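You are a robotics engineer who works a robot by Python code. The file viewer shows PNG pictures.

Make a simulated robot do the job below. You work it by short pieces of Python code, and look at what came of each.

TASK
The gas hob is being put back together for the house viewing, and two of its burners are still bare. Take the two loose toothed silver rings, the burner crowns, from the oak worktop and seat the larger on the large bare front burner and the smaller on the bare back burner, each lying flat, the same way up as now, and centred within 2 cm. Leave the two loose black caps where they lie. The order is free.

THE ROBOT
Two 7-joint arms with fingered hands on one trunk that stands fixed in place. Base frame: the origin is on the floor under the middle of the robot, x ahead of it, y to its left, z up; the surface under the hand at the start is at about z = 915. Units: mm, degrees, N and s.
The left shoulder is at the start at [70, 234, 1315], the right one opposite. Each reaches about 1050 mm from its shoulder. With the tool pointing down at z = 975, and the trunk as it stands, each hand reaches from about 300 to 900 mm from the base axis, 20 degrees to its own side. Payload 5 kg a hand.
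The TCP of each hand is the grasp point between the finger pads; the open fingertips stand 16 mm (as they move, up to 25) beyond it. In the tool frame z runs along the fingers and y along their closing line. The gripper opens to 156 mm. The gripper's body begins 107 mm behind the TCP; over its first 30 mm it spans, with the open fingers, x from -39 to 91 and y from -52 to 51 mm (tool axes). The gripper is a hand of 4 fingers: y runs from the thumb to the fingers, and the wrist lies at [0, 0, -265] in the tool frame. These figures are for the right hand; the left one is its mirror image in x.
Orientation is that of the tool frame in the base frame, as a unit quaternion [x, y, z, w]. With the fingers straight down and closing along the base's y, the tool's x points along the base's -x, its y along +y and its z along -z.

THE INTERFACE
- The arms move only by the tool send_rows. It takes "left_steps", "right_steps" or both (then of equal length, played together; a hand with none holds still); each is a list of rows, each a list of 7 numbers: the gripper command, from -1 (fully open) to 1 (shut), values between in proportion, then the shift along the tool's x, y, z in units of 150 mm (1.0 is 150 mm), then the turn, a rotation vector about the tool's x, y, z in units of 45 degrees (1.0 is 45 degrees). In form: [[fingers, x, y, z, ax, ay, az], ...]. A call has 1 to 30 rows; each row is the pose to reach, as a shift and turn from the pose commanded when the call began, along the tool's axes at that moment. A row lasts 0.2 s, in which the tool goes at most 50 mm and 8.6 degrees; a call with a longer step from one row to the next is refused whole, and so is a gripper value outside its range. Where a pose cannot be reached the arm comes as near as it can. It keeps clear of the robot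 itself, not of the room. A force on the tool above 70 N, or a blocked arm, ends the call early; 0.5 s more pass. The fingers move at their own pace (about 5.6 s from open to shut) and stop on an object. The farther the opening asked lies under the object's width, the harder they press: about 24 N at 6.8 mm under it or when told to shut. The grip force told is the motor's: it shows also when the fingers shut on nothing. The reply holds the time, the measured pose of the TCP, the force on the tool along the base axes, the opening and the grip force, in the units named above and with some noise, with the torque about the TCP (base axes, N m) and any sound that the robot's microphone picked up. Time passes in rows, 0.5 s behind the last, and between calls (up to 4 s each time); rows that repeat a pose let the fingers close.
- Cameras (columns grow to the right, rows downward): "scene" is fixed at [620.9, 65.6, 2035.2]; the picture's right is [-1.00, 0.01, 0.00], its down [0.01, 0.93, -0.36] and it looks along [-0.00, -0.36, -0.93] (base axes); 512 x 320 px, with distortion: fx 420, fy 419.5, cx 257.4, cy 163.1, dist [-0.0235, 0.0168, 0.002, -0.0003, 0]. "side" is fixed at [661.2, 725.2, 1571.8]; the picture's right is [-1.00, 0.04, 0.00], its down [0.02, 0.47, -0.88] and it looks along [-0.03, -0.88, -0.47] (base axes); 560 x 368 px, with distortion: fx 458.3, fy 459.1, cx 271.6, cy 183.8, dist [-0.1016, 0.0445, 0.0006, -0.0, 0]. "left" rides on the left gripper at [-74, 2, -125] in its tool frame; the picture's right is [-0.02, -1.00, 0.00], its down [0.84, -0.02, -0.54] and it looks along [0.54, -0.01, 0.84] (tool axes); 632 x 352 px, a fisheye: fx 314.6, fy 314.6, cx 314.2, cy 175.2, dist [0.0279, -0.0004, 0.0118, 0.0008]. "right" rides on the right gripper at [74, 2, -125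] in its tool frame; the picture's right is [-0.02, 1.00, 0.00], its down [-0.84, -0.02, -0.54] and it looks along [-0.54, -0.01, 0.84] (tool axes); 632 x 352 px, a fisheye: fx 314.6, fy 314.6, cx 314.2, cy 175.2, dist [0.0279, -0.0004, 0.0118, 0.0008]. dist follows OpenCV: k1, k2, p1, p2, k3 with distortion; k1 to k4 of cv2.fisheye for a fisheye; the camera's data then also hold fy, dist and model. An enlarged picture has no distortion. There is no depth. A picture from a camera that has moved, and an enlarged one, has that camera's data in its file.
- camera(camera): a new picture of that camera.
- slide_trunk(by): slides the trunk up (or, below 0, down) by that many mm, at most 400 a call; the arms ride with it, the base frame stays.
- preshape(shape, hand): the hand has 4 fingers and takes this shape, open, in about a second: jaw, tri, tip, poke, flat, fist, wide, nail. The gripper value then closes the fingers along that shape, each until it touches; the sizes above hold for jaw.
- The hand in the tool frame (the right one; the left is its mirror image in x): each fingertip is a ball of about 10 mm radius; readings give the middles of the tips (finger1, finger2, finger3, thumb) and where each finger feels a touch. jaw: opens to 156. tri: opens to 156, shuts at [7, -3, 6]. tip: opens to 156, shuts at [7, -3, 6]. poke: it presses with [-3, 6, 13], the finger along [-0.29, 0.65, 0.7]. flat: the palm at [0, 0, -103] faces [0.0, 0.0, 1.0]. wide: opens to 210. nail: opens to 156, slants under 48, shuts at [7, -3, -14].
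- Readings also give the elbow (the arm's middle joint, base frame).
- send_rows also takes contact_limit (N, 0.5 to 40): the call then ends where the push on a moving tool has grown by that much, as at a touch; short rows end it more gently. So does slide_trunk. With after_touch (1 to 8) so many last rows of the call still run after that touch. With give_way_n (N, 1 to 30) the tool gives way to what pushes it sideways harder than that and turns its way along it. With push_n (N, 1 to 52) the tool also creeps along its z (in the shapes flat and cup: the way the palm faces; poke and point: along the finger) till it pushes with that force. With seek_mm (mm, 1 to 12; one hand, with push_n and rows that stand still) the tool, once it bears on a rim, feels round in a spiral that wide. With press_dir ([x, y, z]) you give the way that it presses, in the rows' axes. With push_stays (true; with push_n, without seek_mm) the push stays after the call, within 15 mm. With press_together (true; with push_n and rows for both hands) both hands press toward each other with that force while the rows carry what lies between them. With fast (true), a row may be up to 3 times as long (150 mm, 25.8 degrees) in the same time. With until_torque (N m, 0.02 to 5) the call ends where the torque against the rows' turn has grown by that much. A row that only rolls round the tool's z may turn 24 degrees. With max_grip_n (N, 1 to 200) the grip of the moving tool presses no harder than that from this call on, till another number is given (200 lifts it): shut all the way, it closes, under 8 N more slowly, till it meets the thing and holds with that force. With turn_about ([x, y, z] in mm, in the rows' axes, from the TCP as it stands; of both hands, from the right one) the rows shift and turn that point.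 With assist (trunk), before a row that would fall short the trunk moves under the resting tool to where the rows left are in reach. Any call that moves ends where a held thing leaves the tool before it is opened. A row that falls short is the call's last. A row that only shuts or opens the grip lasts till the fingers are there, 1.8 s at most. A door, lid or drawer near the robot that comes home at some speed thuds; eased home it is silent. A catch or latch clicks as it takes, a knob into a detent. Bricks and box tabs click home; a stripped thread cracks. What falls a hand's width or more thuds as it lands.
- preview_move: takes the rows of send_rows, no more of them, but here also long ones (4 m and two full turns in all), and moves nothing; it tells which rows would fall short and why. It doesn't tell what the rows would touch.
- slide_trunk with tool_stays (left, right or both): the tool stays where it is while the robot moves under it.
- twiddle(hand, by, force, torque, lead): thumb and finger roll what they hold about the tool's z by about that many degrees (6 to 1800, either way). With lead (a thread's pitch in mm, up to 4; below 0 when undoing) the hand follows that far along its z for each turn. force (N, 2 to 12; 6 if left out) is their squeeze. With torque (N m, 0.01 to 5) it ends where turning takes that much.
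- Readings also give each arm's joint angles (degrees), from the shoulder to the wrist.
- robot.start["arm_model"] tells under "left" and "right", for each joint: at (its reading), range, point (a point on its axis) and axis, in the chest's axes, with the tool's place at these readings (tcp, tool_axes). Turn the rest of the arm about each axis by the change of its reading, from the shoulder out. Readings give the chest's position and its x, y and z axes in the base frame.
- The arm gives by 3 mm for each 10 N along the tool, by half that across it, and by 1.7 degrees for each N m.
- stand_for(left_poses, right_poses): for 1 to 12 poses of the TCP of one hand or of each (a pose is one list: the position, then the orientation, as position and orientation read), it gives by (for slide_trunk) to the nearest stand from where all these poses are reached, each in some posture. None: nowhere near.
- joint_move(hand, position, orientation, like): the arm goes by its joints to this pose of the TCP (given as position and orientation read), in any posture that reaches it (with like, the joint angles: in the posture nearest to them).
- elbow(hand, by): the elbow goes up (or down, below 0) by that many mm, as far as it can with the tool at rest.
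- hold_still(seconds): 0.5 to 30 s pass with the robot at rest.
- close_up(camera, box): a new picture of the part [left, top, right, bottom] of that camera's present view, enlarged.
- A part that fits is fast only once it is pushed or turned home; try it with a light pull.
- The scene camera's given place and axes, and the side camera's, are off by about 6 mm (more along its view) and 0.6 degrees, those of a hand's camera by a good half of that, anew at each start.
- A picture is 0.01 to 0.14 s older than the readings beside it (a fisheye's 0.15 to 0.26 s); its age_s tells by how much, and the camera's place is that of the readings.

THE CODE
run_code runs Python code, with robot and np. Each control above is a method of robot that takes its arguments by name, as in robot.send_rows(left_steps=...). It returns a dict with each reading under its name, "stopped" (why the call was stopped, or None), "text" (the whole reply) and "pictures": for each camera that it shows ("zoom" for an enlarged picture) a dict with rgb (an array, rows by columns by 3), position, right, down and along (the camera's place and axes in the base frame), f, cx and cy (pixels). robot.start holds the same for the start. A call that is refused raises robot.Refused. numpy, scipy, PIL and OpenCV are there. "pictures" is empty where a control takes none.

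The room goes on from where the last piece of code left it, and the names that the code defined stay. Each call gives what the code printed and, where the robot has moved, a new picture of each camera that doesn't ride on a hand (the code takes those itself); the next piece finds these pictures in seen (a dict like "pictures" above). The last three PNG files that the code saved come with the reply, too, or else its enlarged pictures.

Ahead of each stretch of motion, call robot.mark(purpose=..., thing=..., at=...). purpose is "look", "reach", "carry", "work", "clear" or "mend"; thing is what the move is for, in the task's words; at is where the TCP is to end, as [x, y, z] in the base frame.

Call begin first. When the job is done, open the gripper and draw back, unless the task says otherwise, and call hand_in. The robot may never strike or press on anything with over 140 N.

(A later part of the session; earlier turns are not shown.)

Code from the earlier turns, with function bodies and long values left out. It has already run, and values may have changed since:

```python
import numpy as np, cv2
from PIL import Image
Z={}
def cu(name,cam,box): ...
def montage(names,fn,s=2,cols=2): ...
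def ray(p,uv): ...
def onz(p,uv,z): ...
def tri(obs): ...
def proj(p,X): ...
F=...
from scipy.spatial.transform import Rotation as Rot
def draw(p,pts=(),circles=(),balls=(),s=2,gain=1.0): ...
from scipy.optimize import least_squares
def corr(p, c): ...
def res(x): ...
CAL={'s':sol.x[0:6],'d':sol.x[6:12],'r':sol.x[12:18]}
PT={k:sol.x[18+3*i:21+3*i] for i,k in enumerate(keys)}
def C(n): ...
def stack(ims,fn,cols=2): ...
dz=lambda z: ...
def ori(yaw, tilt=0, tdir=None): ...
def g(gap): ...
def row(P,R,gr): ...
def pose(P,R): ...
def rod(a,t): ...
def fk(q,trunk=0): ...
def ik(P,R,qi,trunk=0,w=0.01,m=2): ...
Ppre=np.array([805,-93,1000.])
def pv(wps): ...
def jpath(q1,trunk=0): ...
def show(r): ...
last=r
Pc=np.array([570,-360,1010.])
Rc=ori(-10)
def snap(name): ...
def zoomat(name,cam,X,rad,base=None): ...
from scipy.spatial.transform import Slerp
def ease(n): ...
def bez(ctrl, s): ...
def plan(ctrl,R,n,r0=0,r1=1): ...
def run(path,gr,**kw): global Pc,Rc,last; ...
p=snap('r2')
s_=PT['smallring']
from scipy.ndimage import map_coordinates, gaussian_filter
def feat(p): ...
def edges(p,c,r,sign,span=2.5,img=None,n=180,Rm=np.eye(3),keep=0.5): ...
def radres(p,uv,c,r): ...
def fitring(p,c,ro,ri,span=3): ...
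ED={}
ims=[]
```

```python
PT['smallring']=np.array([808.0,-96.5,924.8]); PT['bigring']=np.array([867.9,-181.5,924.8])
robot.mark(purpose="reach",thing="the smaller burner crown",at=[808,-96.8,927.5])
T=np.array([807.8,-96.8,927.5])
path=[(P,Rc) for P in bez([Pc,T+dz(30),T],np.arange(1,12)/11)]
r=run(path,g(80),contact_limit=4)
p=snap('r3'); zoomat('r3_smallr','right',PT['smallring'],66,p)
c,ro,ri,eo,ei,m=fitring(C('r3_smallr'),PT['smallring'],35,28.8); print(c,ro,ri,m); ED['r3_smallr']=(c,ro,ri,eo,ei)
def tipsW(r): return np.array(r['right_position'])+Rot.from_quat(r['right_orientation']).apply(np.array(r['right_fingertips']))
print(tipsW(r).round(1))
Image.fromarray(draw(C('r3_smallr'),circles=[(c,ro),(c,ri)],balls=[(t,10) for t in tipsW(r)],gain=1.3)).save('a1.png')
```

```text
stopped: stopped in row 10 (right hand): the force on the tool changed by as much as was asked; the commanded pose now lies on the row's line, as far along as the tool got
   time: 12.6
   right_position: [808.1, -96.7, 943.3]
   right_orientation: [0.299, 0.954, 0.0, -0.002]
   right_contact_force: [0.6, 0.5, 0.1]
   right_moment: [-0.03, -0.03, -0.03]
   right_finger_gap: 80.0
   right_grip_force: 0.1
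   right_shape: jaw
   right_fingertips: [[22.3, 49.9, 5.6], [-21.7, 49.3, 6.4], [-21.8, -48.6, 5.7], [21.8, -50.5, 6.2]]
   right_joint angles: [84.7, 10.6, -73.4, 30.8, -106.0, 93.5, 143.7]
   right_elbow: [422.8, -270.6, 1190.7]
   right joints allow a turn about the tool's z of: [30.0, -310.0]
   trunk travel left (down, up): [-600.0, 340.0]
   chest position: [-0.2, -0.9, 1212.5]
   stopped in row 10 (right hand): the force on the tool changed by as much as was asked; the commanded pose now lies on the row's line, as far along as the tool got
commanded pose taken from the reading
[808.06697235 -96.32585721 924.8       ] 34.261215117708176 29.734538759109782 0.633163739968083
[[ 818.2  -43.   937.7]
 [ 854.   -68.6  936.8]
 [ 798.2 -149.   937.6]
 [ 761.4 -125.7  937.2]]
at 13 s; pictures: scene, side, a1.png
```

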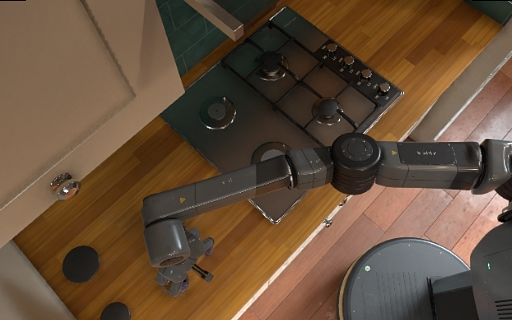

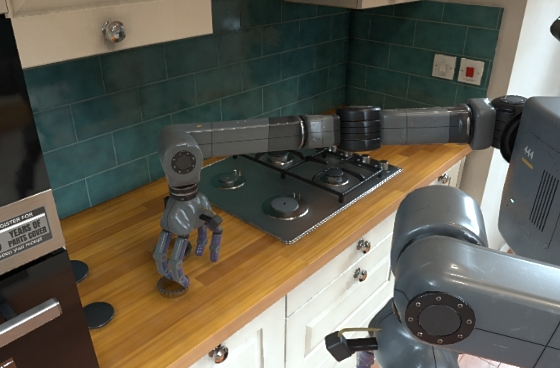

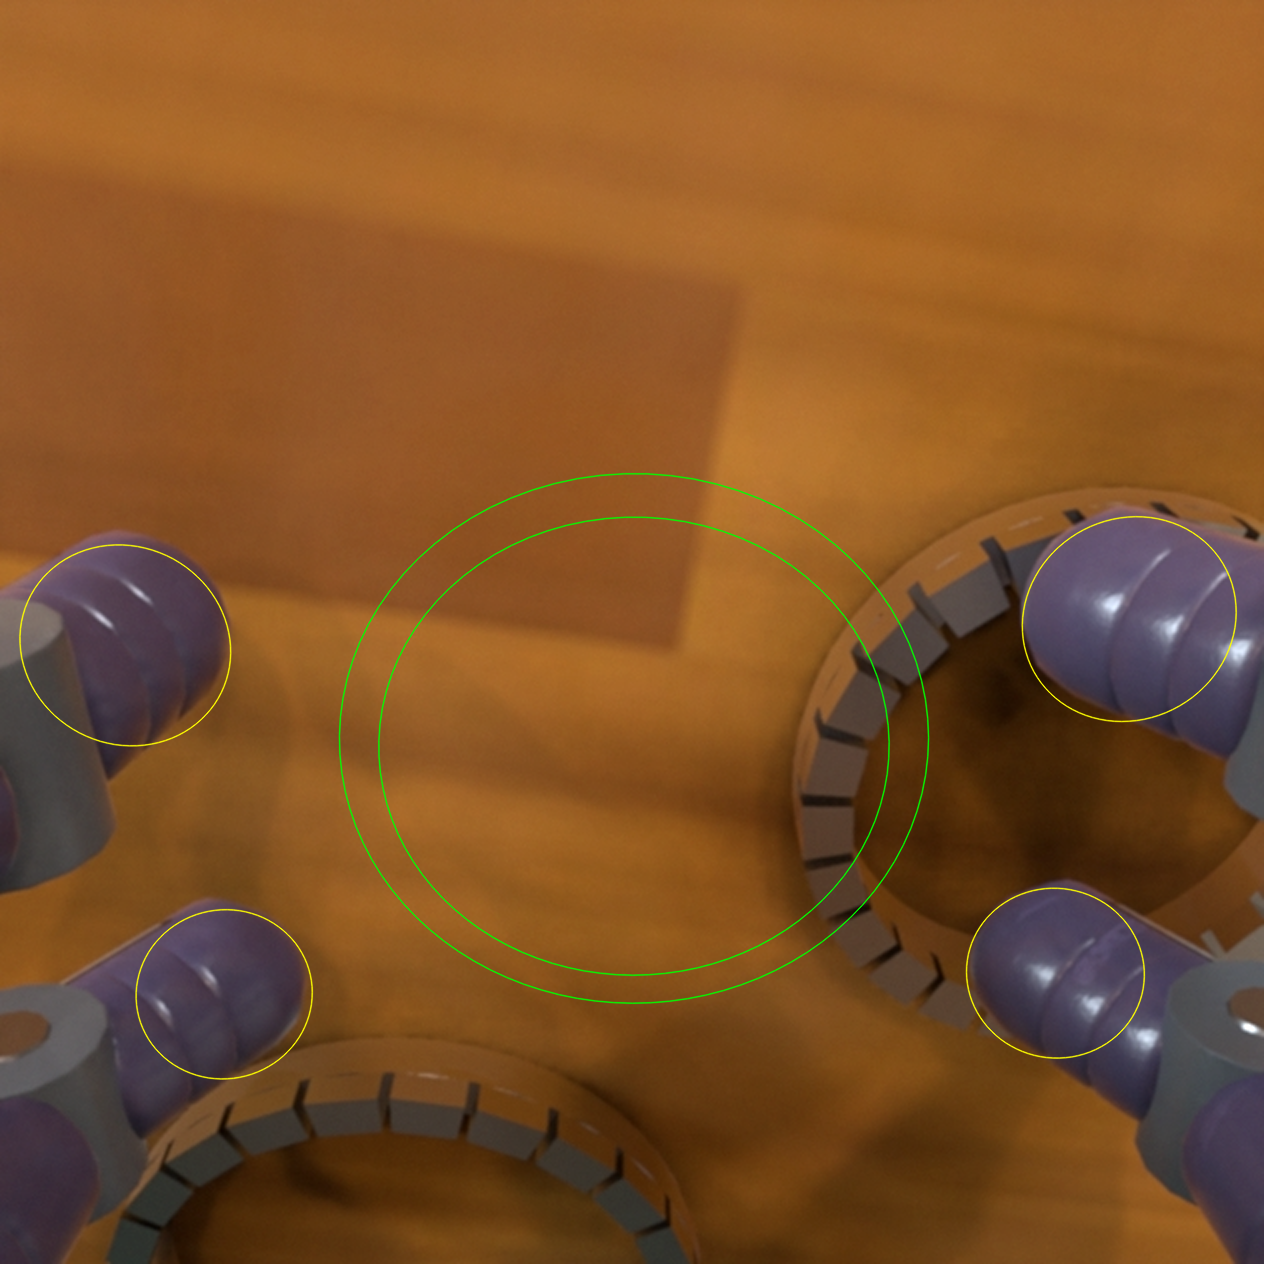

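```python
p=snap('r3')
guess=onz(C('r3_smallr'),(1120/2,790/2),924.8); print(guess)
zoomat('r3_smallr2','right',guess,50,p)
zoomat('r3_bigr','right',PT['bigring'],58,p)
c,ro,ri,eo,ei,m=fitring(C('r3_bigr'),PT['bigring'],46,39.8); print('big',c,ro,ri,m); ED['r3_bigr']=(c,ro,ri,eo,ei)
c2,ro2,ri2,eo,ei,m=fitring(C('r3_smallr2'),guess,35,28.8,span=4); print('small',c2,ro2,ri2,m)
r=robot.close_up(camera='side',box=[130,240,230,310]); Z['d3']=r['pictures']['zoom']
c3,ro3,ri3,eo,ei,m=fitring(C('d3'),c2-[3,-4,0],35,28.8,span=4); print('small side',c3,ro3,ri3,m)
Image.fromarray(draw(C('r3'),circles=[(c,46),(c2,35)])).save('a2.png')
Image.fromarray(draw(C('r3_smallr2'),circles=[(c2,ro2),(c2,ri2)],gain=1.3)).save('a1.png')
Image.fromarray(draw(C('d3'),circles=[(c3,ro3),(c3,ri3)],gain=1.3)).save('a3.png')
```

```text
[844.39874097 -51.53531167 924.8       ]
big [ 865.60815595 -182.0010002   924.8       ] 46.05509528259455 39.96477982115626 0.09981759980895077
small [845.25828573 -54.94064195 924.8       ] 35.18408225010405 28.910684997893956 0.09859629259038272
small side [844.2546072  -51.05570867 924.8       ] 34.63221966974095 28.676655805633576 0.15060544436764367
at 13 s; pictures: a2.png, a1.png, a3.png
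```

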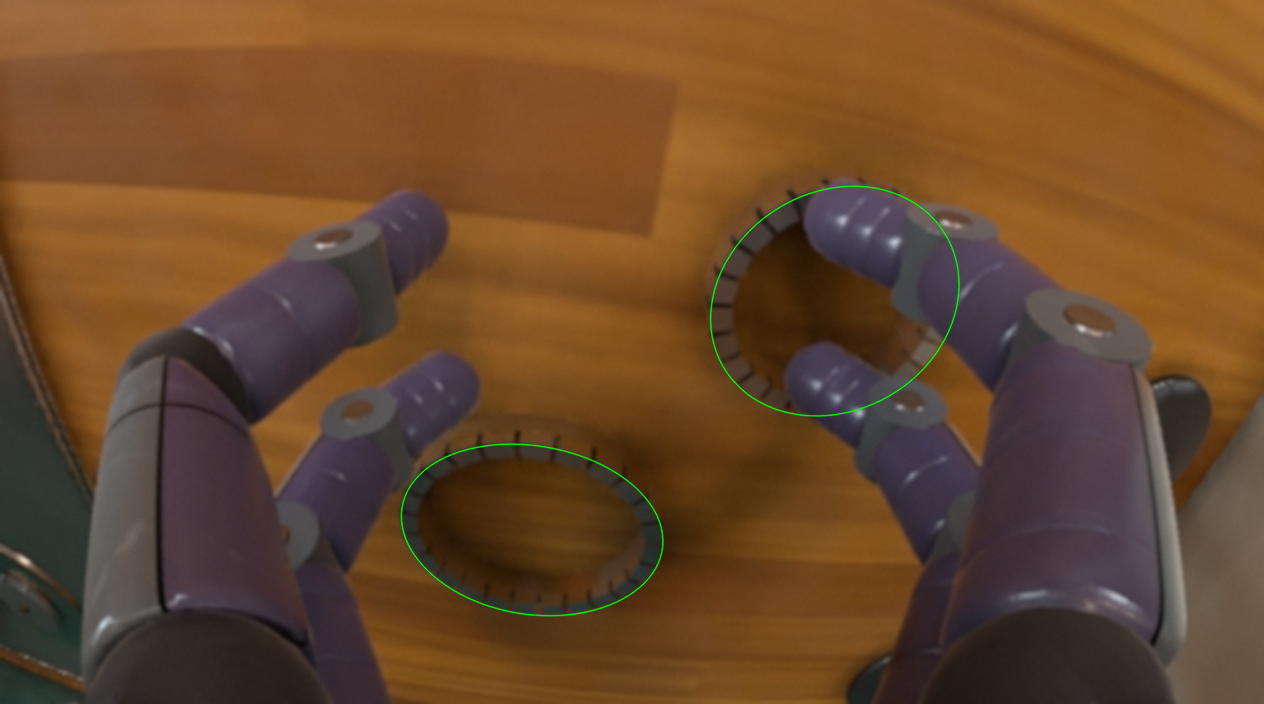

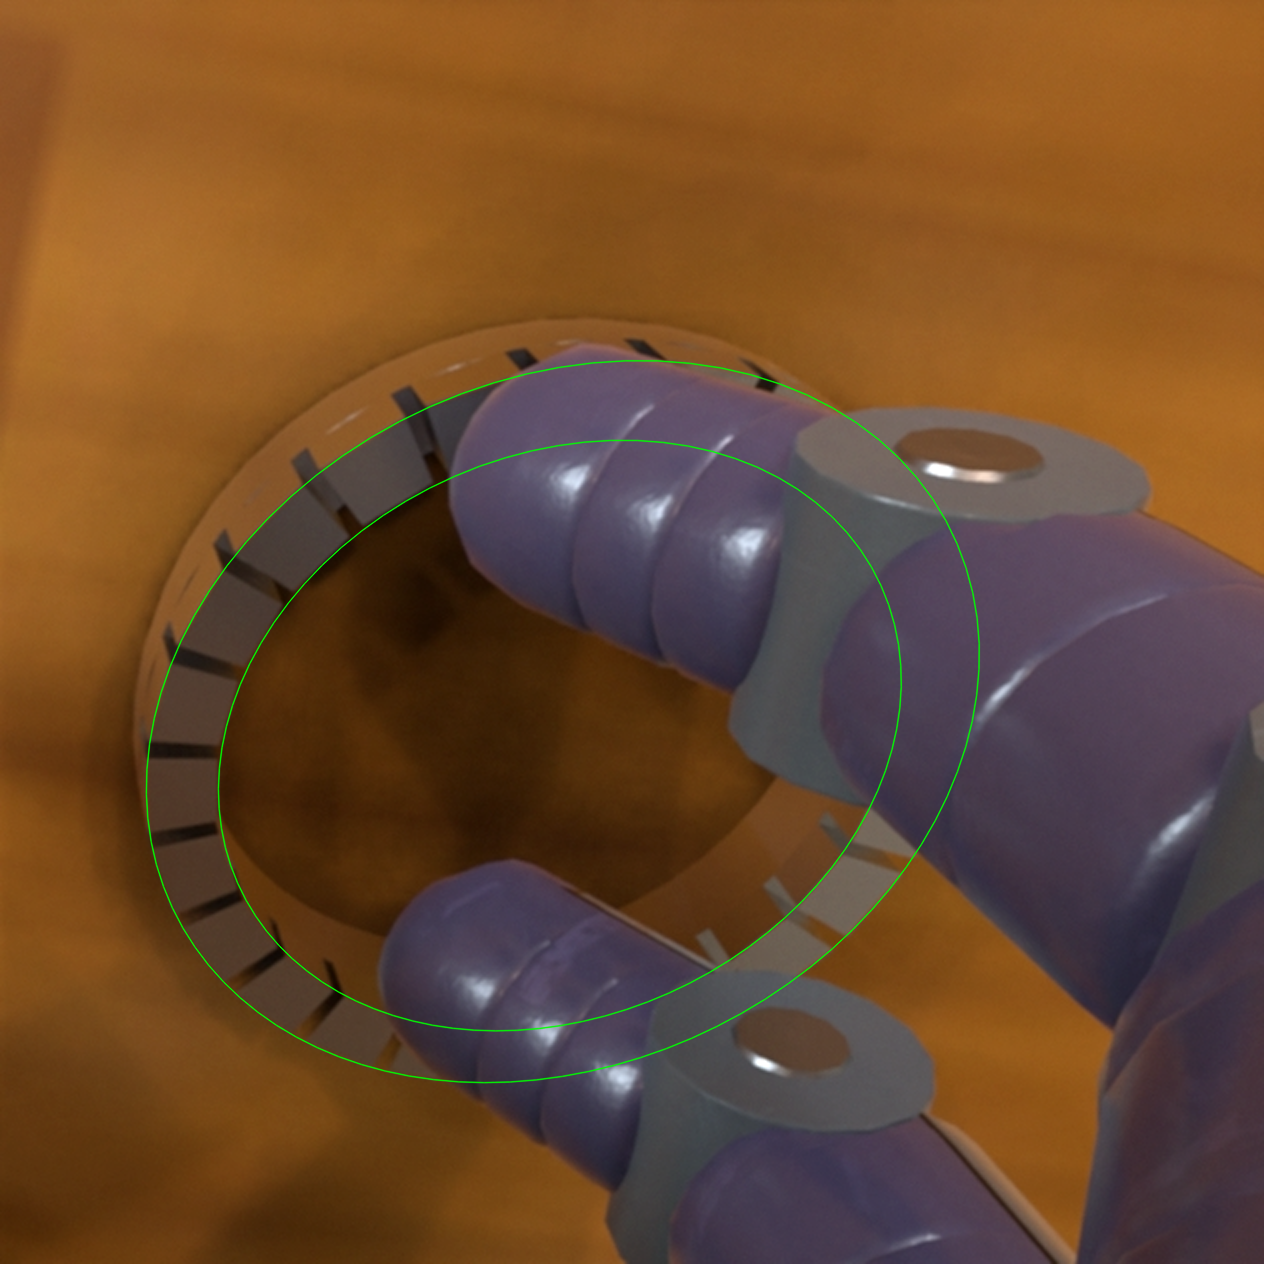

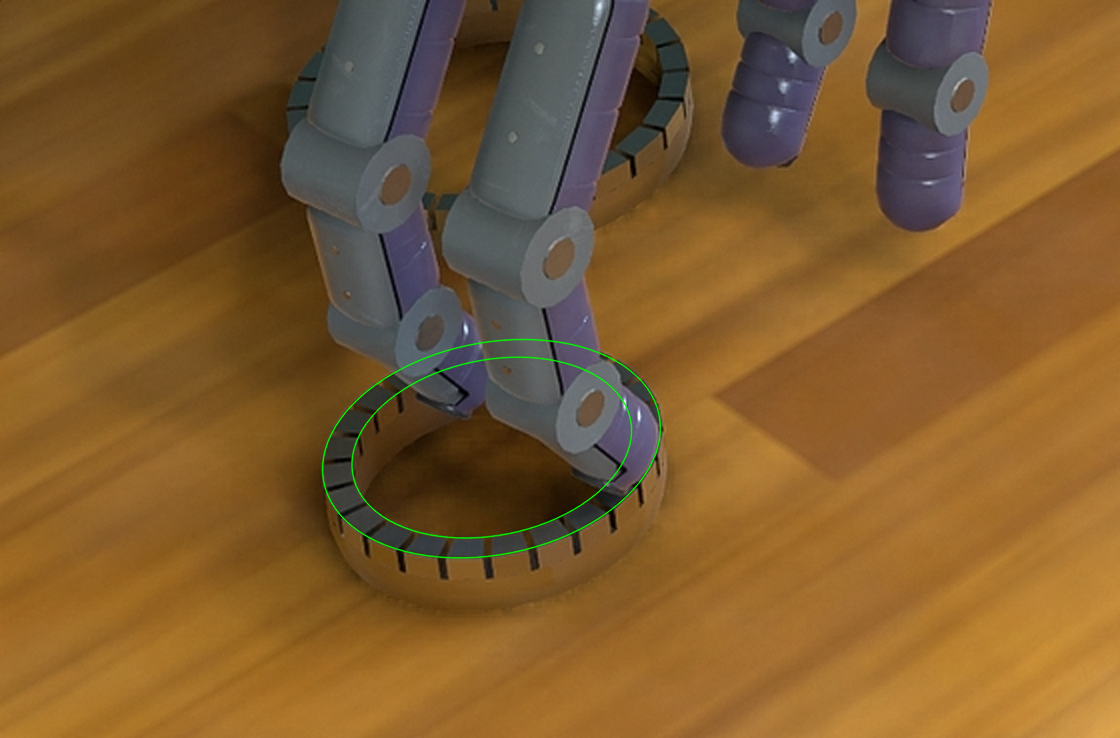

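```python
PT['smallring']=np.array([845.5,-54.3,924.8]); PT['bigring']=np.array([866.5,-181.5,924.8])
for t in [2,3,3.5,4,4.5,5]:
    print(t,pv([([815,-90,958],ori(-30)),([845.5,-54.3,955],ori(13,t)),([845.5,-54.3,928],ori(13,t))])['text'].split('\n')[0])
    q,e,a=ik(np.array([845.5,-54.3,929]),ori(13,t),np.array([85,0,-73,12,-106,88,90.]),-102,w=0.02,m=0.5); print('    ',q.round(1),round(e,2))
```

```text
2 right hand would fall short: row 2, 3 (row 2: joint 4 at its end (1 is at the shoulder); short by 15.0 mm and 13.0 degrees; another posture of the arm reaches the last pose; with assist the robot looks for a place from which the rows are in reach)
     [  84.8   -6.9  -17.     7.2 -163.5   88.9   85.9] 4.66
3 right hand would fall short: row 2 (row 2: joint 4 at its end (1 is at the shoulder); short by 8.0 mm and 7.0 degrees; another posture of the arm reaches the last pose; with assist the robot looks for a place from which the rows are in reach)
     [  84.7   -6.9  -17.     7.2 -163.5   88.4   85.9] 2.07
3.5 every row is in reach
     [  86.4   -6.5  -35.2    4.7 -145.1   86.6   86.2] 1.28
4 every row is in reach
     [  88.    -6.7  -70.3    2.5 -109.7   84.9   86.1] 0.33
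4.5 every row is in reach
     [  87.1   -3.4  -73.4    8.8 -106.9   85.2   88.8] 0.01
5 every row is in reach
     [  86.5   -1.3  -73.5   12.8 -107.    85.2   90.6] 0.0
at 13 s; pictures: scene, side
```

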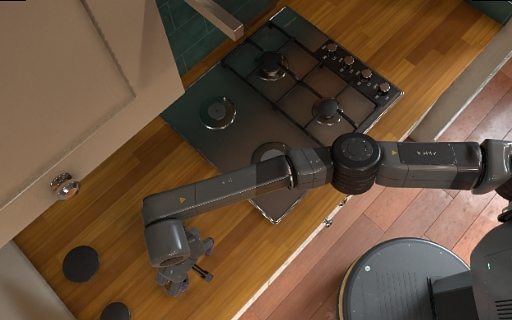

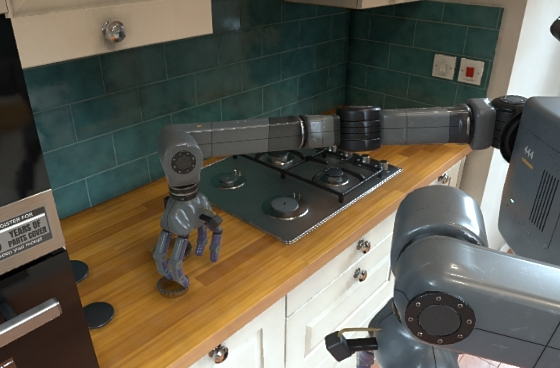

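```python
Pc=np.array([807.7,-96.7,943.3])
TILT=4.7
robot.mark(purpose="mend",thing="the smaller burner crown",at=[845,-54.4,952])
r=run(plan([Pc+dz(22),[845,-54.4,968],[845,-54.4,952]],ori(13,TILT),11,r0=0.08),g(80))
p=snap('r4'); zoomat('r4_smallr','right',PT['smallring'],66,p)
c,ro,ri,eo,ei,m=fitring(C('r4_smallr'),PT['smallring'],35,28.8,span=4); print(c,ro,ri,m); ED['r4_smallr']=(c,ro,ri,eo,ei)
print(tipsW(r).round(1),tipsW(r).mean(0))
Image.fromarray(draw(C('r4_smallr'),circles=[(c,ro),(c,ri)],balls=[(t,10) for t in tipsW(r)],gain=1.3,s=1)).save('a1.png')
```

```text
stopped: None
   time: 15.4
   right_position: [845.4, -52.9, 951.1]
   right_orientation: [-0.111, 0.993, 0.004, 0.042]
   right_contact_force: [0.0, 0.7, -1.1]
   right_moment: [-0.01, -0.01, 0.01]
   right_finger_gap: 80.3
   right_grip_force: 0.0
   right_shape: jaw
   right_fingertips: [[22.3, 49.9, 5.6], [-21.7, 49.3, 6.4], [-21.8, -48.6, 5.7], [21.8, -50.5, 6.2]]
   right_joint angles: [88.3, -2.0, -73.8, 11.5, -106.3, 86.9, 90.3]
   right_elbow: [423.1, -192.2, 1209.9]
   right joints allow a turn about the tool's z of: [80.0, -260.0]
   trunk travel left (down, up): [-600.0, 340.0]
   chest position: [-0.1, -0.7, 1212.5]
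[846.20684409 -54.11582665 924.8       ] 35.35097584599665 28.869663294877707 0.09966637498419928
[[ 8.132e+02 -9.000e+00  9.436e+02]
 [ 8.561e+02  1.000e-01  9.465e+02]
 [ 8.778e+02 -9.540e+01  9.473e+02]
 [ 8.359e+02 -1.068e+02  9.432e+02]] [845.74171309 -52.80546748 945.13359021]
at 15 s; pictures: scene, side, a1.png
```

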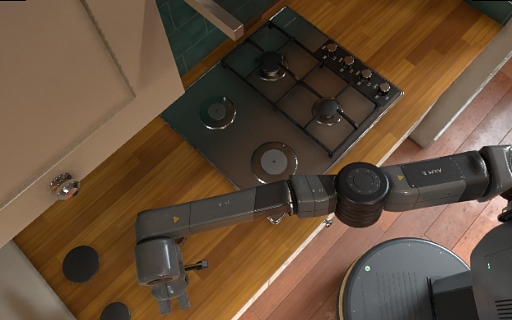

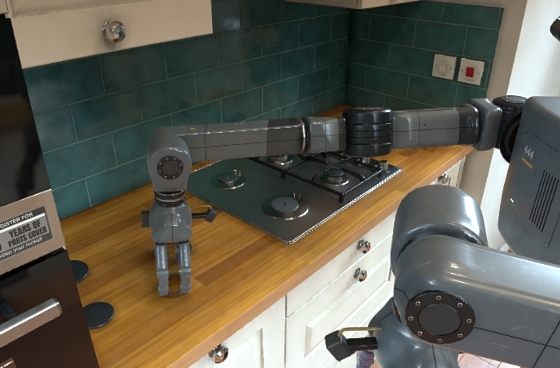

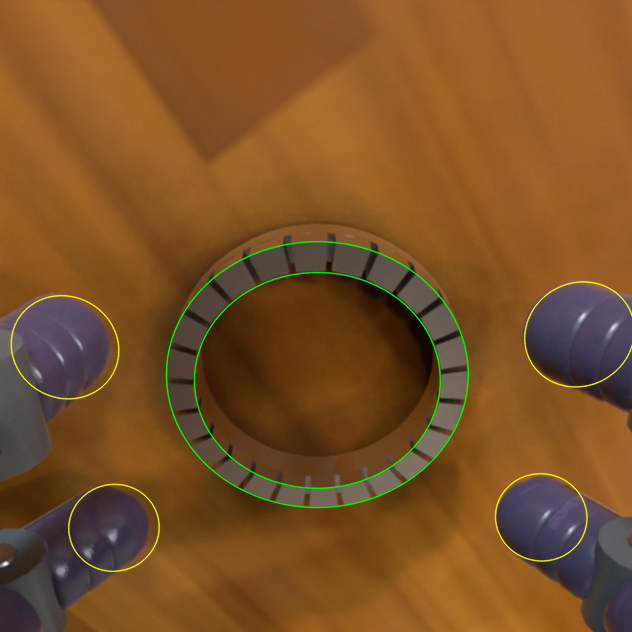

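```python
np.set_printoptions(suppress=True)
T=np.array([845.2,-54.8,929.0])
robot.mark(purpose="reach",thing="the smaller burner crown",at=list(T))
r=run([(P,Rc) for P in bez([Pc,T],np.array([.2,.4,.6,.77,.9,1]))],g(80),contact_limit=3)
p=snap('r5'); zoomat('r5_smallr','right',PT['smallring'],66,p)
c,ro,ri,eo,ei,m=fitring(C('r5_smallr'),PT['smallring'],35,28.8,span=4); print(c,ro,ri,m); ED['r5_smallr']=(c,ro,ri,eo,ei)
print(tipsW(r).round(1),tipsW(r).mean(0))
Image.fromarray(draw(C('r5_smallr'),circles=[(c,ro),(c,ri)],balls=[(t,10) for t in tipsW(r)],gain=1.3,s=1)).save('a1.png')
rr=robot.close_up(camera='side',box=[135,262,215,314]); Z['d5']=rr['pictures']['zoom']
Image.fromarray(draw(C('d5'),gain=1.3)).save('a3.png')
```

```text
stopped: stopped in row 6 (right hand): the force on the tool changed by as much as was asked; the commanded pose now lies on the row's line, as far along as the tool got
   time: 17.4
   right_position: [844.4, -53.7, 928.7]
   right_orientation: [-0.112, 0.993, 0.005, 0.04]
   right_contact_force: [0.3, -1.1, 0.9]
   right_moment: [0.04, -0.01, 0.03]
   right_finger_gap: 79.9
   right_grip_force: 0.0
   right_shape: jaw
   right_fingertips: [[22.0, 49.3, 6.0], [-21.7, 49.3, 6.4], [-21.8, -48.6, 5.7], [21.8, -50.5, 6.2]]
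   right_touch: [[28.2, 49.9, 17.3], -, -, -]
   right_joint angles: [86.8, -2.2, -74.0, 11.1, -106.3, 85.2, 90.0]
   right_elbow: [417.0, -189.5, 1200.7]
   right joints allow a turn about the tool's z of: [80.0, -260.0]
   trunk travel left (down, up): [-600.0, 340.0]
   chest position: [-0.3, -0.9, 1212.5]
   stopped in row 6 (right hand): the force on the tool changed by as much as was asked; the commanded pose now lies on the row's line, as far along as the tool got
commanded pose taken from the reading
[844.90374631 -54.77799795 924.8       ] 34.842802298404784 28.371616128601325 0.10006028184885274
[[ 812.5  -10.4  921. ]
 [ 855.    -0.7  924.1]
 [ 876.9  -96.1  924.7]
 [ 835.  -107.7  920.7]] [844.83065937 -53.72377547 922.63857754]
at 17 s; pictures: scene, side, a1.png, a3.png
```

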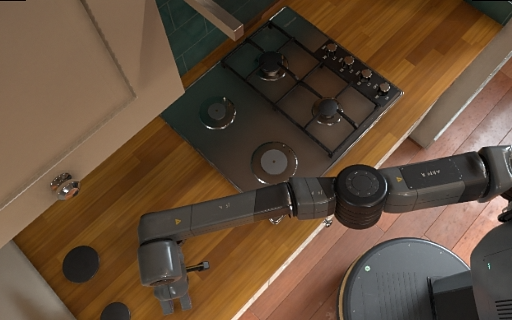

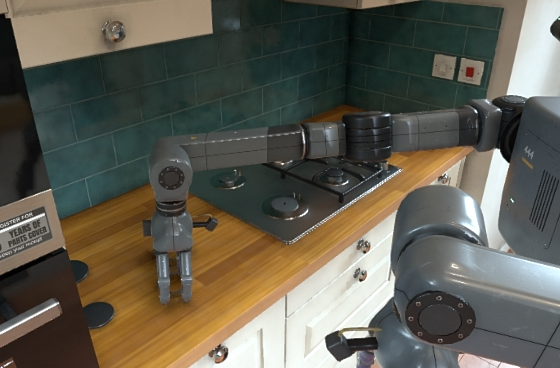

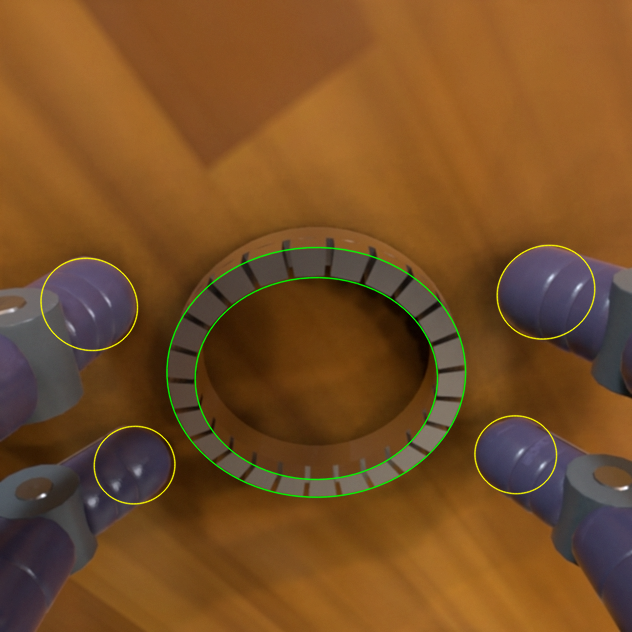

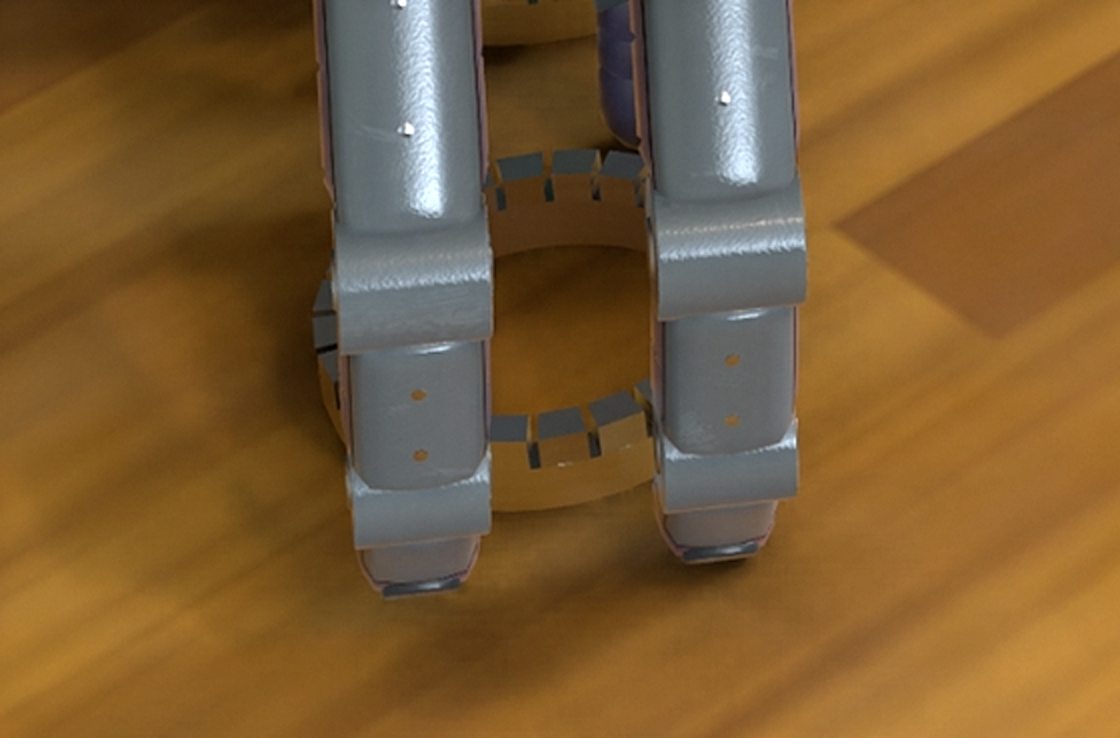

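```python
Pc=np.array([845.2,-54.8,929.2])
robot.mark(purpose="reach",thing="the smaller burner crown",at=list(Pc))
r=run([(Pc,Rc)],1.0,max_grip_n=12)
p=snap('r6'); zoomat('r6_smallr','right',PT['smallring'],60,p)
c,ro,ri,eo,ei,m=fitring(C('r6_smallr'),PT['smallring'],35,28.8,span=4); print(c,ro,ri,m); ED['r6_smallr']=(c,ro,ri,eo,ei)
print(tipsW(r).round(1),tipsW(r).mean(0))
Image.fromarray(draw(C('r6_smallr'),circles=[(c,ro),(c,ri)],gain=1.3,s=1)).save('a1.png')
rr=robot.close_up(camera='side',box=[135,262,215,314]); Z['d6']=rr['pictures']['zoom']
Image.fromarray(draw(C('d6'),gain=1.3,s=1)).save('a3.png')
```

```text
stopped: None
   time: 19.3
   right_position: [844.5, -53.7, 928.5]
   right_orientation: [-0.112, 0.993, 0.004, 0.041]
   right_contact_force: [-0.1, -0.3, 0.0]
   right_mean force: [-0.11, 0.26, 0.87]
   right_moment: [0.06, 0.03, 0.03]
   right_finger_gap: 50.8
   right_grip_force: 11.6
   right_shape: jaw
   right_fingertips: [[22.1, 35.7, 6.5], [-22.1, 36.1, 6.3], [-22.2, -32.9, 6.7], [22.8, -33.5, 6.4]]
   right_touch: [[18.9, 30.5, 7.1], [-18.7, 29.9, 6.2], [-19.2, -28.3, 6.0], [19.1, -27.8, 6.0]]
   right_joint angles: [86.7, -2.2, -74.0, 11.1, -106.4, 85.2, 90.1]
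   right_elbow: [417.0, -189.5, 1200.7]
   right joints allow a turn about the tool's z of: [80.0, -260.0]
   trunk travel left (down, up): [-600.0, 340.0]
   chest position: [-0.1, -0.9, 1212.5]
[844.17155827 -53.10797967 924.8       ] 34.762177191441495 28.38034398413587 0.09996949171781999
[[815.6 -23.7 920.2]
 [858.4 -13.5 924. ]
 [873.9 -80.7 923.7]
 [830.3 -91.3 920.3]] [844.57490803 -52.30633646 922.03295154]
at 19 s; pictures: scene, side, a1.png, a3.png
```

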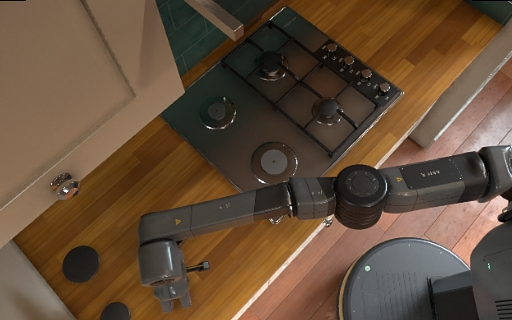

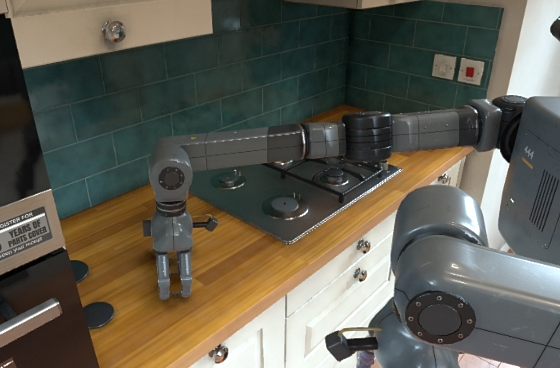

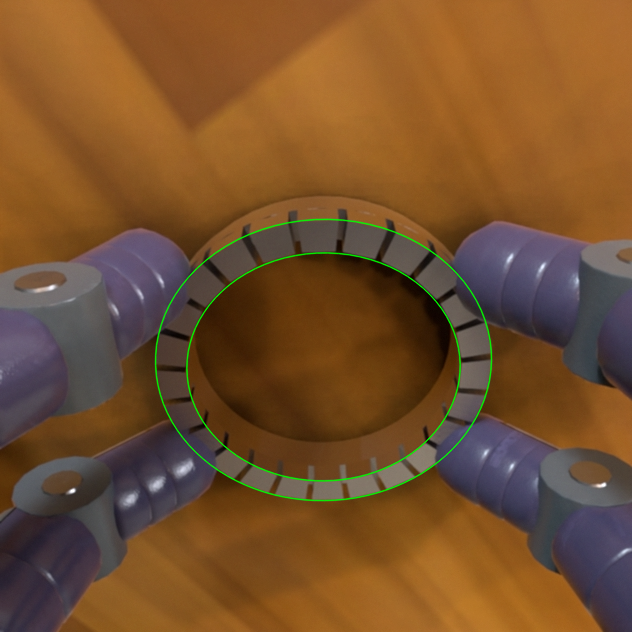

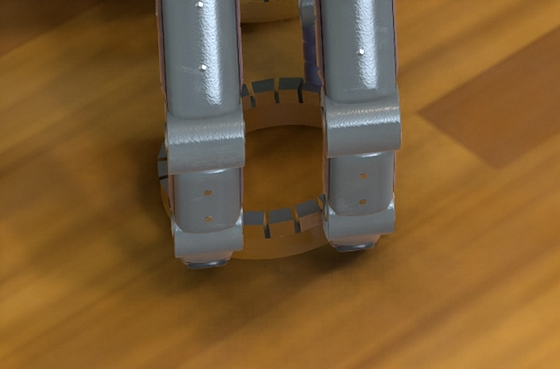

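```python
T=np.array([749.8,-549.5,958.])
robot.mark(purpose="carry",thing="the smaller burner crown",at=[750,-549,938])
path=plan([Pc+[-5,-1,85],T+dz(55),T],ori(46,TILT),21,r0=0.05,r1=0.92)
print(pv(path)['text'].split('\n')[0])
r=run(path,1.0)
p=snap('r7'); zoomat('r7_z','right',PT['smalljet']+dz(15),62,p)
Image.fromarray(draw(C('r7_z'),pts=[PT[k] for k in ['smalljet','smallign','smallth']],gain=1.6)).save('a1.png')
rr=robot.close_up(camera='side',box=[193,145,273,197]); Z['d7']=rr['pictures']['zoom']
Image.fromarray(draw(C('d7'),gain=1.5)).save('a3.png')
rr=robot.close_up(camera='scene',box=[178,82,258,132]); Z['s7']=rr['pictures']['zoom']
Image.fromarray(draw(C('s7'),gain=1.5)).save('a2.png')
```

```text
every row is in reach
stopped: None
   time: 24.0
   right_position: [749.0, -550.8, 958.0]
   right_orientation: [-0.388, 0.921, 0.016, 0.036]
   right_contact_force: [-0.4, -0.5, -0.2]
   right_moment: [0.04, 0.02, 0.01]
   right_finger_gap: 50.4
   right_grip_force: 11.7
   right_shape: jaw
   right_fingertips: [[22.1, 35.7, 6.5], [-22.1, 36.1, 6.3], [-22.2, -32.9, 6.7], [22.4, -34.8, 5.9]]
   right_touch: [[18.6, 29.9, 5.7], [-19.1, 30.5, 5.8], [-19.5, -28.5, 5.9], [19.1, -27.9, 6.0]]
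   right_joint angles: [83.3, 49.9, -71.5, 35.0, -99.3, 92.0, 28.4]
   right_elbow: [319.7, -484.7, 1194.3]
   right joints allow a turn about the tool's z of: [140.0, -200.0]
   trunk travel left (down, up): [-600.0, 340.0]
   chest position: [-0.2, -1.3, 1212.5]
at 24 s; pictures: scene, side, a1.png, a3.png, a2.png
```

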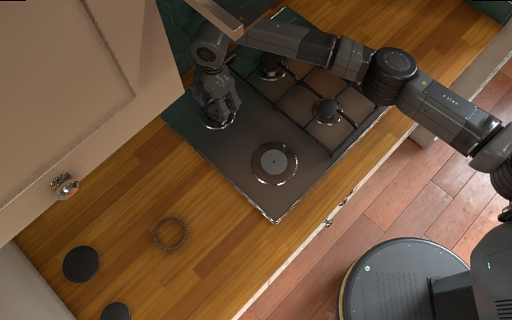

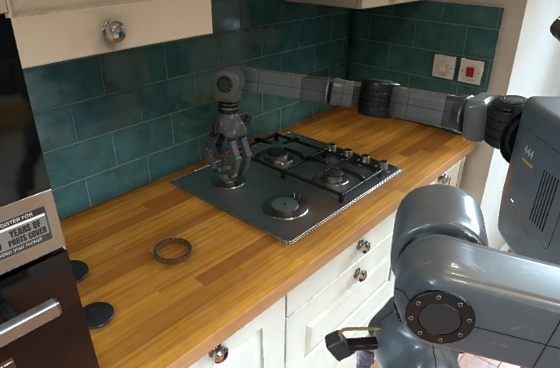

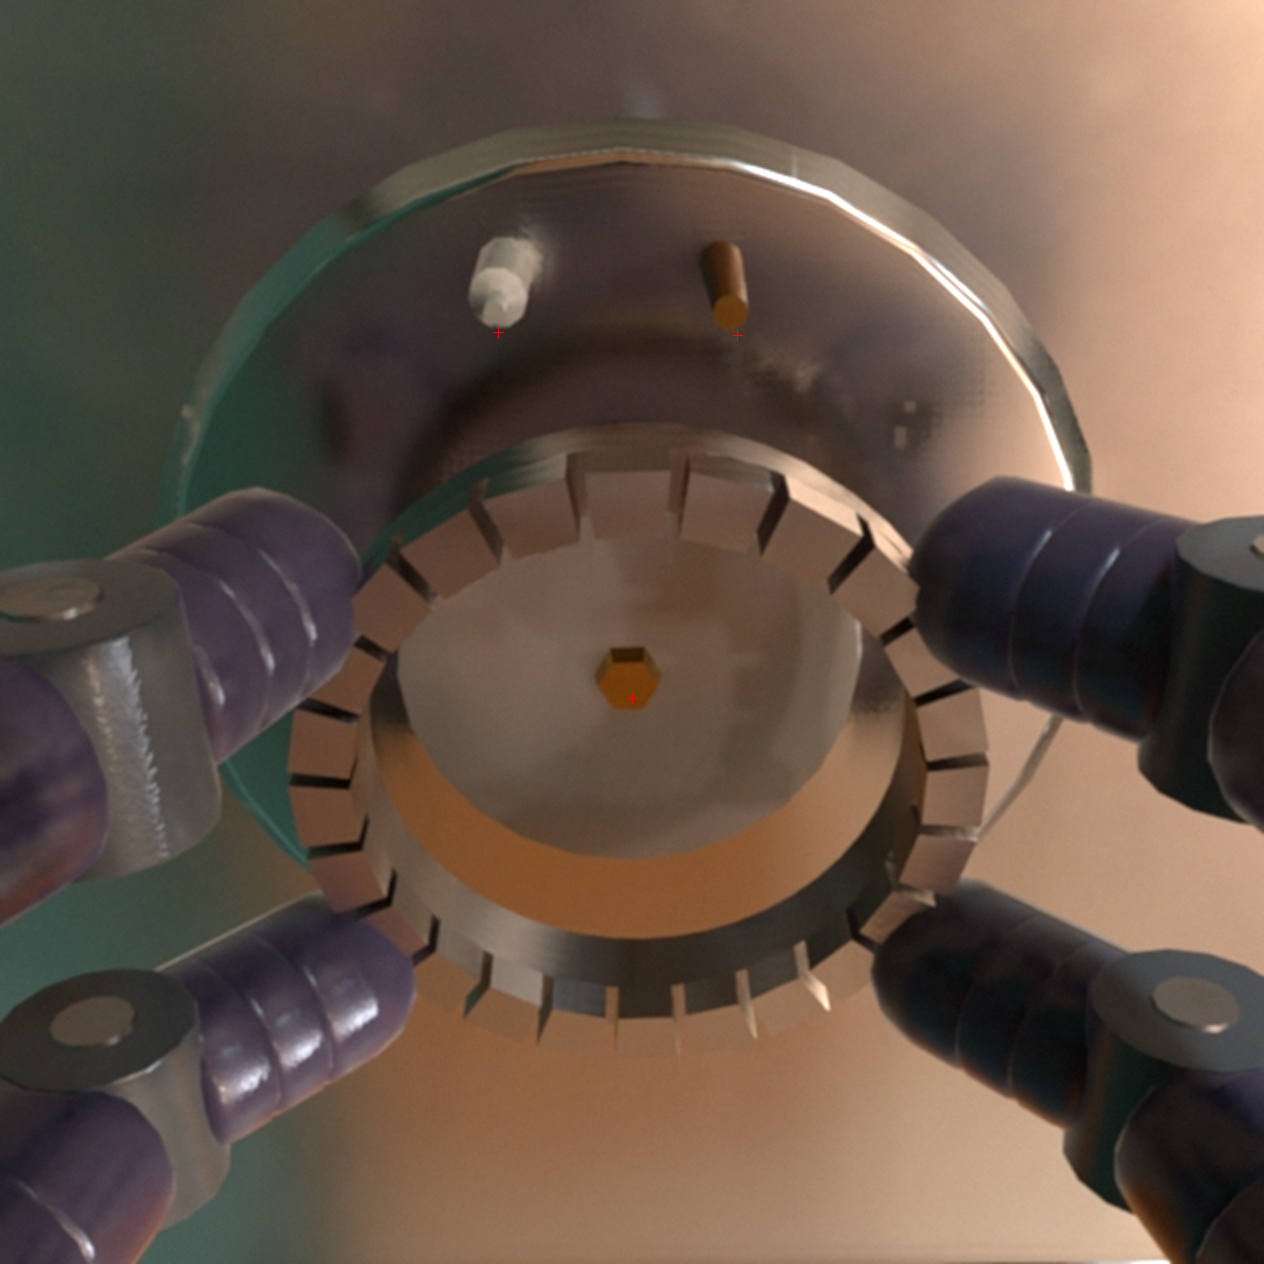

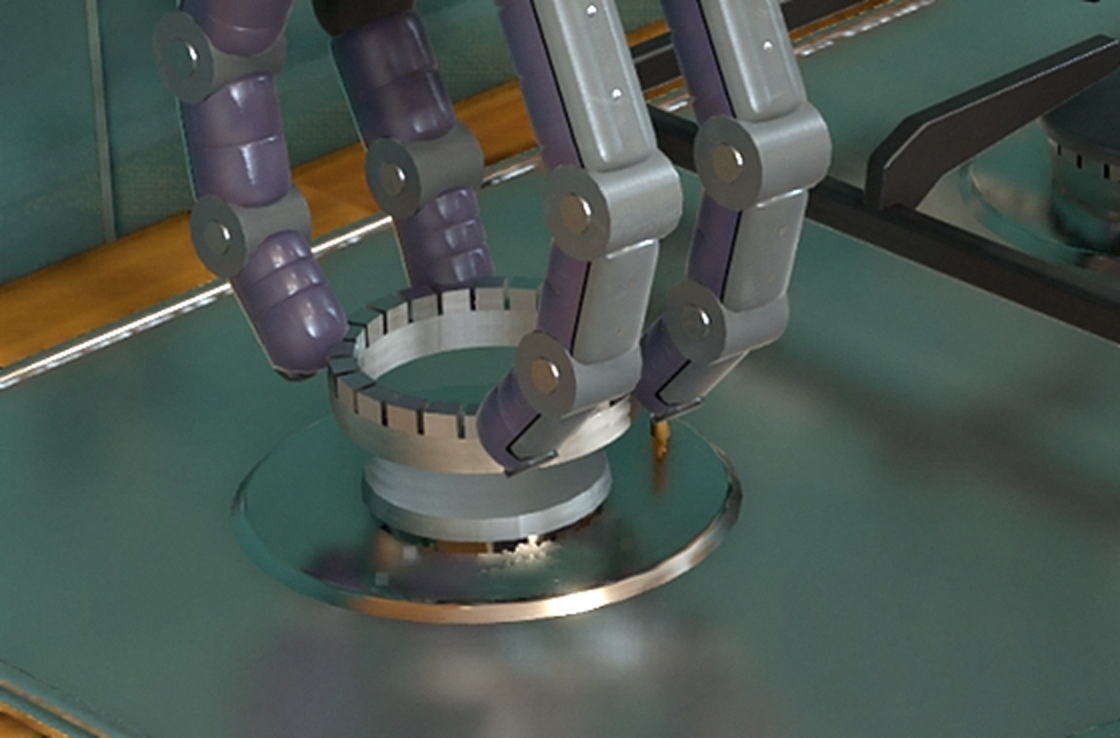

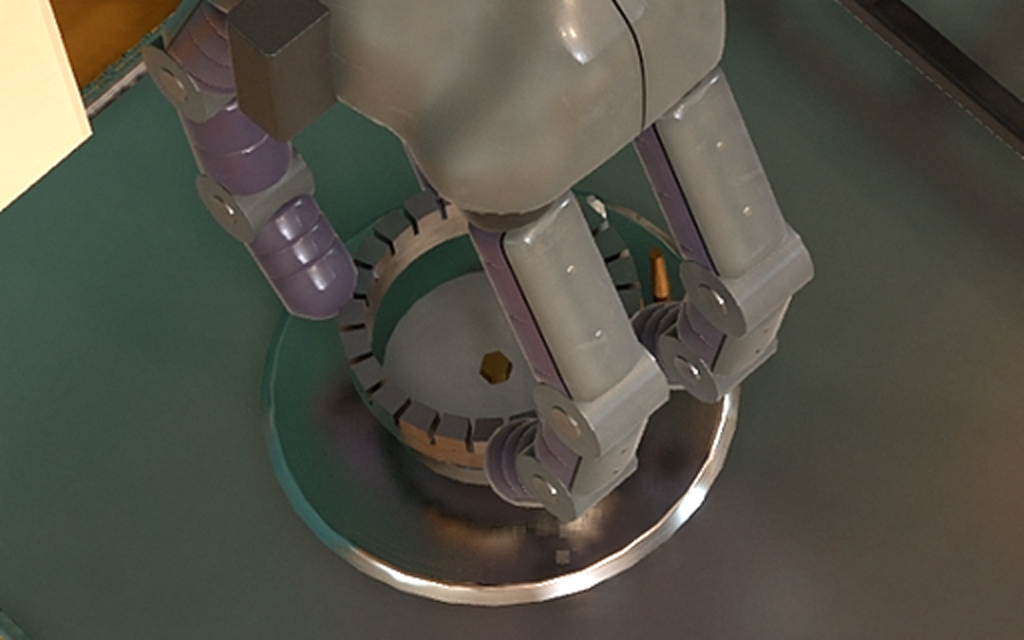

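```python
h=lambda L:np.array(L,float)/2-0.25
def circres(p,uv,c,r,n=np.array([0,0,1.])):
    x=(uv[:,0]-p['cx'])/p['f']; y=(uv[:,1]-p['cy'])/p['f']
    d=np.outer(x,p['right'])+np.outer(y,p['down'])+p['along']; X=p['position']+d*(((c-p['position'])@n)/(d@n))[:,None]
    return np.linalg.norm(X-c,axis=1)-r
inn=h([(630,538),(720,545),(797,570),(858,611),(903,668),(922,730),(925,797),(543,550),(468,581),(353,747),(357,815),(376,873),(648,1019),(578,1014),(717,1013),(780,995),(511,996)])
out=h([(628,470),(731,479),(826,512),(983,725),(984,799),(526,487),(437,528),(293,745),(297,818),(647,1055),(575,1051)])
bot=h([(632,938),(520,920),(750,918),(430,855),(850,848),(385,765),(897,750)])
disc=h([(399,665),(412,725),(445,785),(490,822),(560,850),(635,858),(710,847),(775,810),(825,755),(852,695),(858,640)])
p=C('r7_z')
def nrm(a): n=np.r_[np.tan(np.radians(a)),1]; return n/np.linalg.norm(n)
def fr(x):
    n=nrm(x[3:5]); return np.r_[circres(p,inn,x[:3],28.7,n),circres(p,out,x[:3],35.05,n),circres(p,bot,x[:3]-14*n,28.7,n)*0.5]
s=least_squares(fr,[750,-549,954,0,0]); print('ring top',s.x.round(2),abs(s.fun).mean()); rc=s.x[:3]
s=least_squares(lambda x:circres(p,disc,x,27.0),[750,-549,924.5]); print('disc',s.x.round(2),abs(s.fun).mean())
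print('jet',onz(p,h([(628,686)])[0],927.5), 'ign',onz(p,h([(498,310)])[0],934.8)-PT['smallign'],'th',onz(p,h([(731,313)])[0],936)-PT['smallth'])
# the crown as it would look if centred over the burner, in the fixed cameras
ims=[]
for n,o in [('s7',F['smalljet'][0]),('d7',F['smalljet'][1])]:
    j=onz(C(o[0]),o[1],927.5); print(n,j); c=np.r_[j[:2],rc[2]]
    ims.append(draw(C(n),circles=[(c,35.05),(c,28.7),(c-dz(14),35.05)],gain=1.5))
stack(ims,'a2.png',1)
```

```text
ring top [ 747.22 -549.26  954.26   -0.41   -0.62] 0.27976313407899017
disc [ 749.28 -548.94  924.27] 0.19994759955822677
jet [ 748.95080441 -549.10684849  927.5       ] ign [-1.48661698 -1.33161733 -0.01534816] th [-0.92657584 -1.8442524  -0.00193362]
s7 [ 749.80088925 -547.74688608  927.5       ]
d7 [ 749.64306916 -547.39909425  927.5       ]
at 24 s; pictures: a2.png
```

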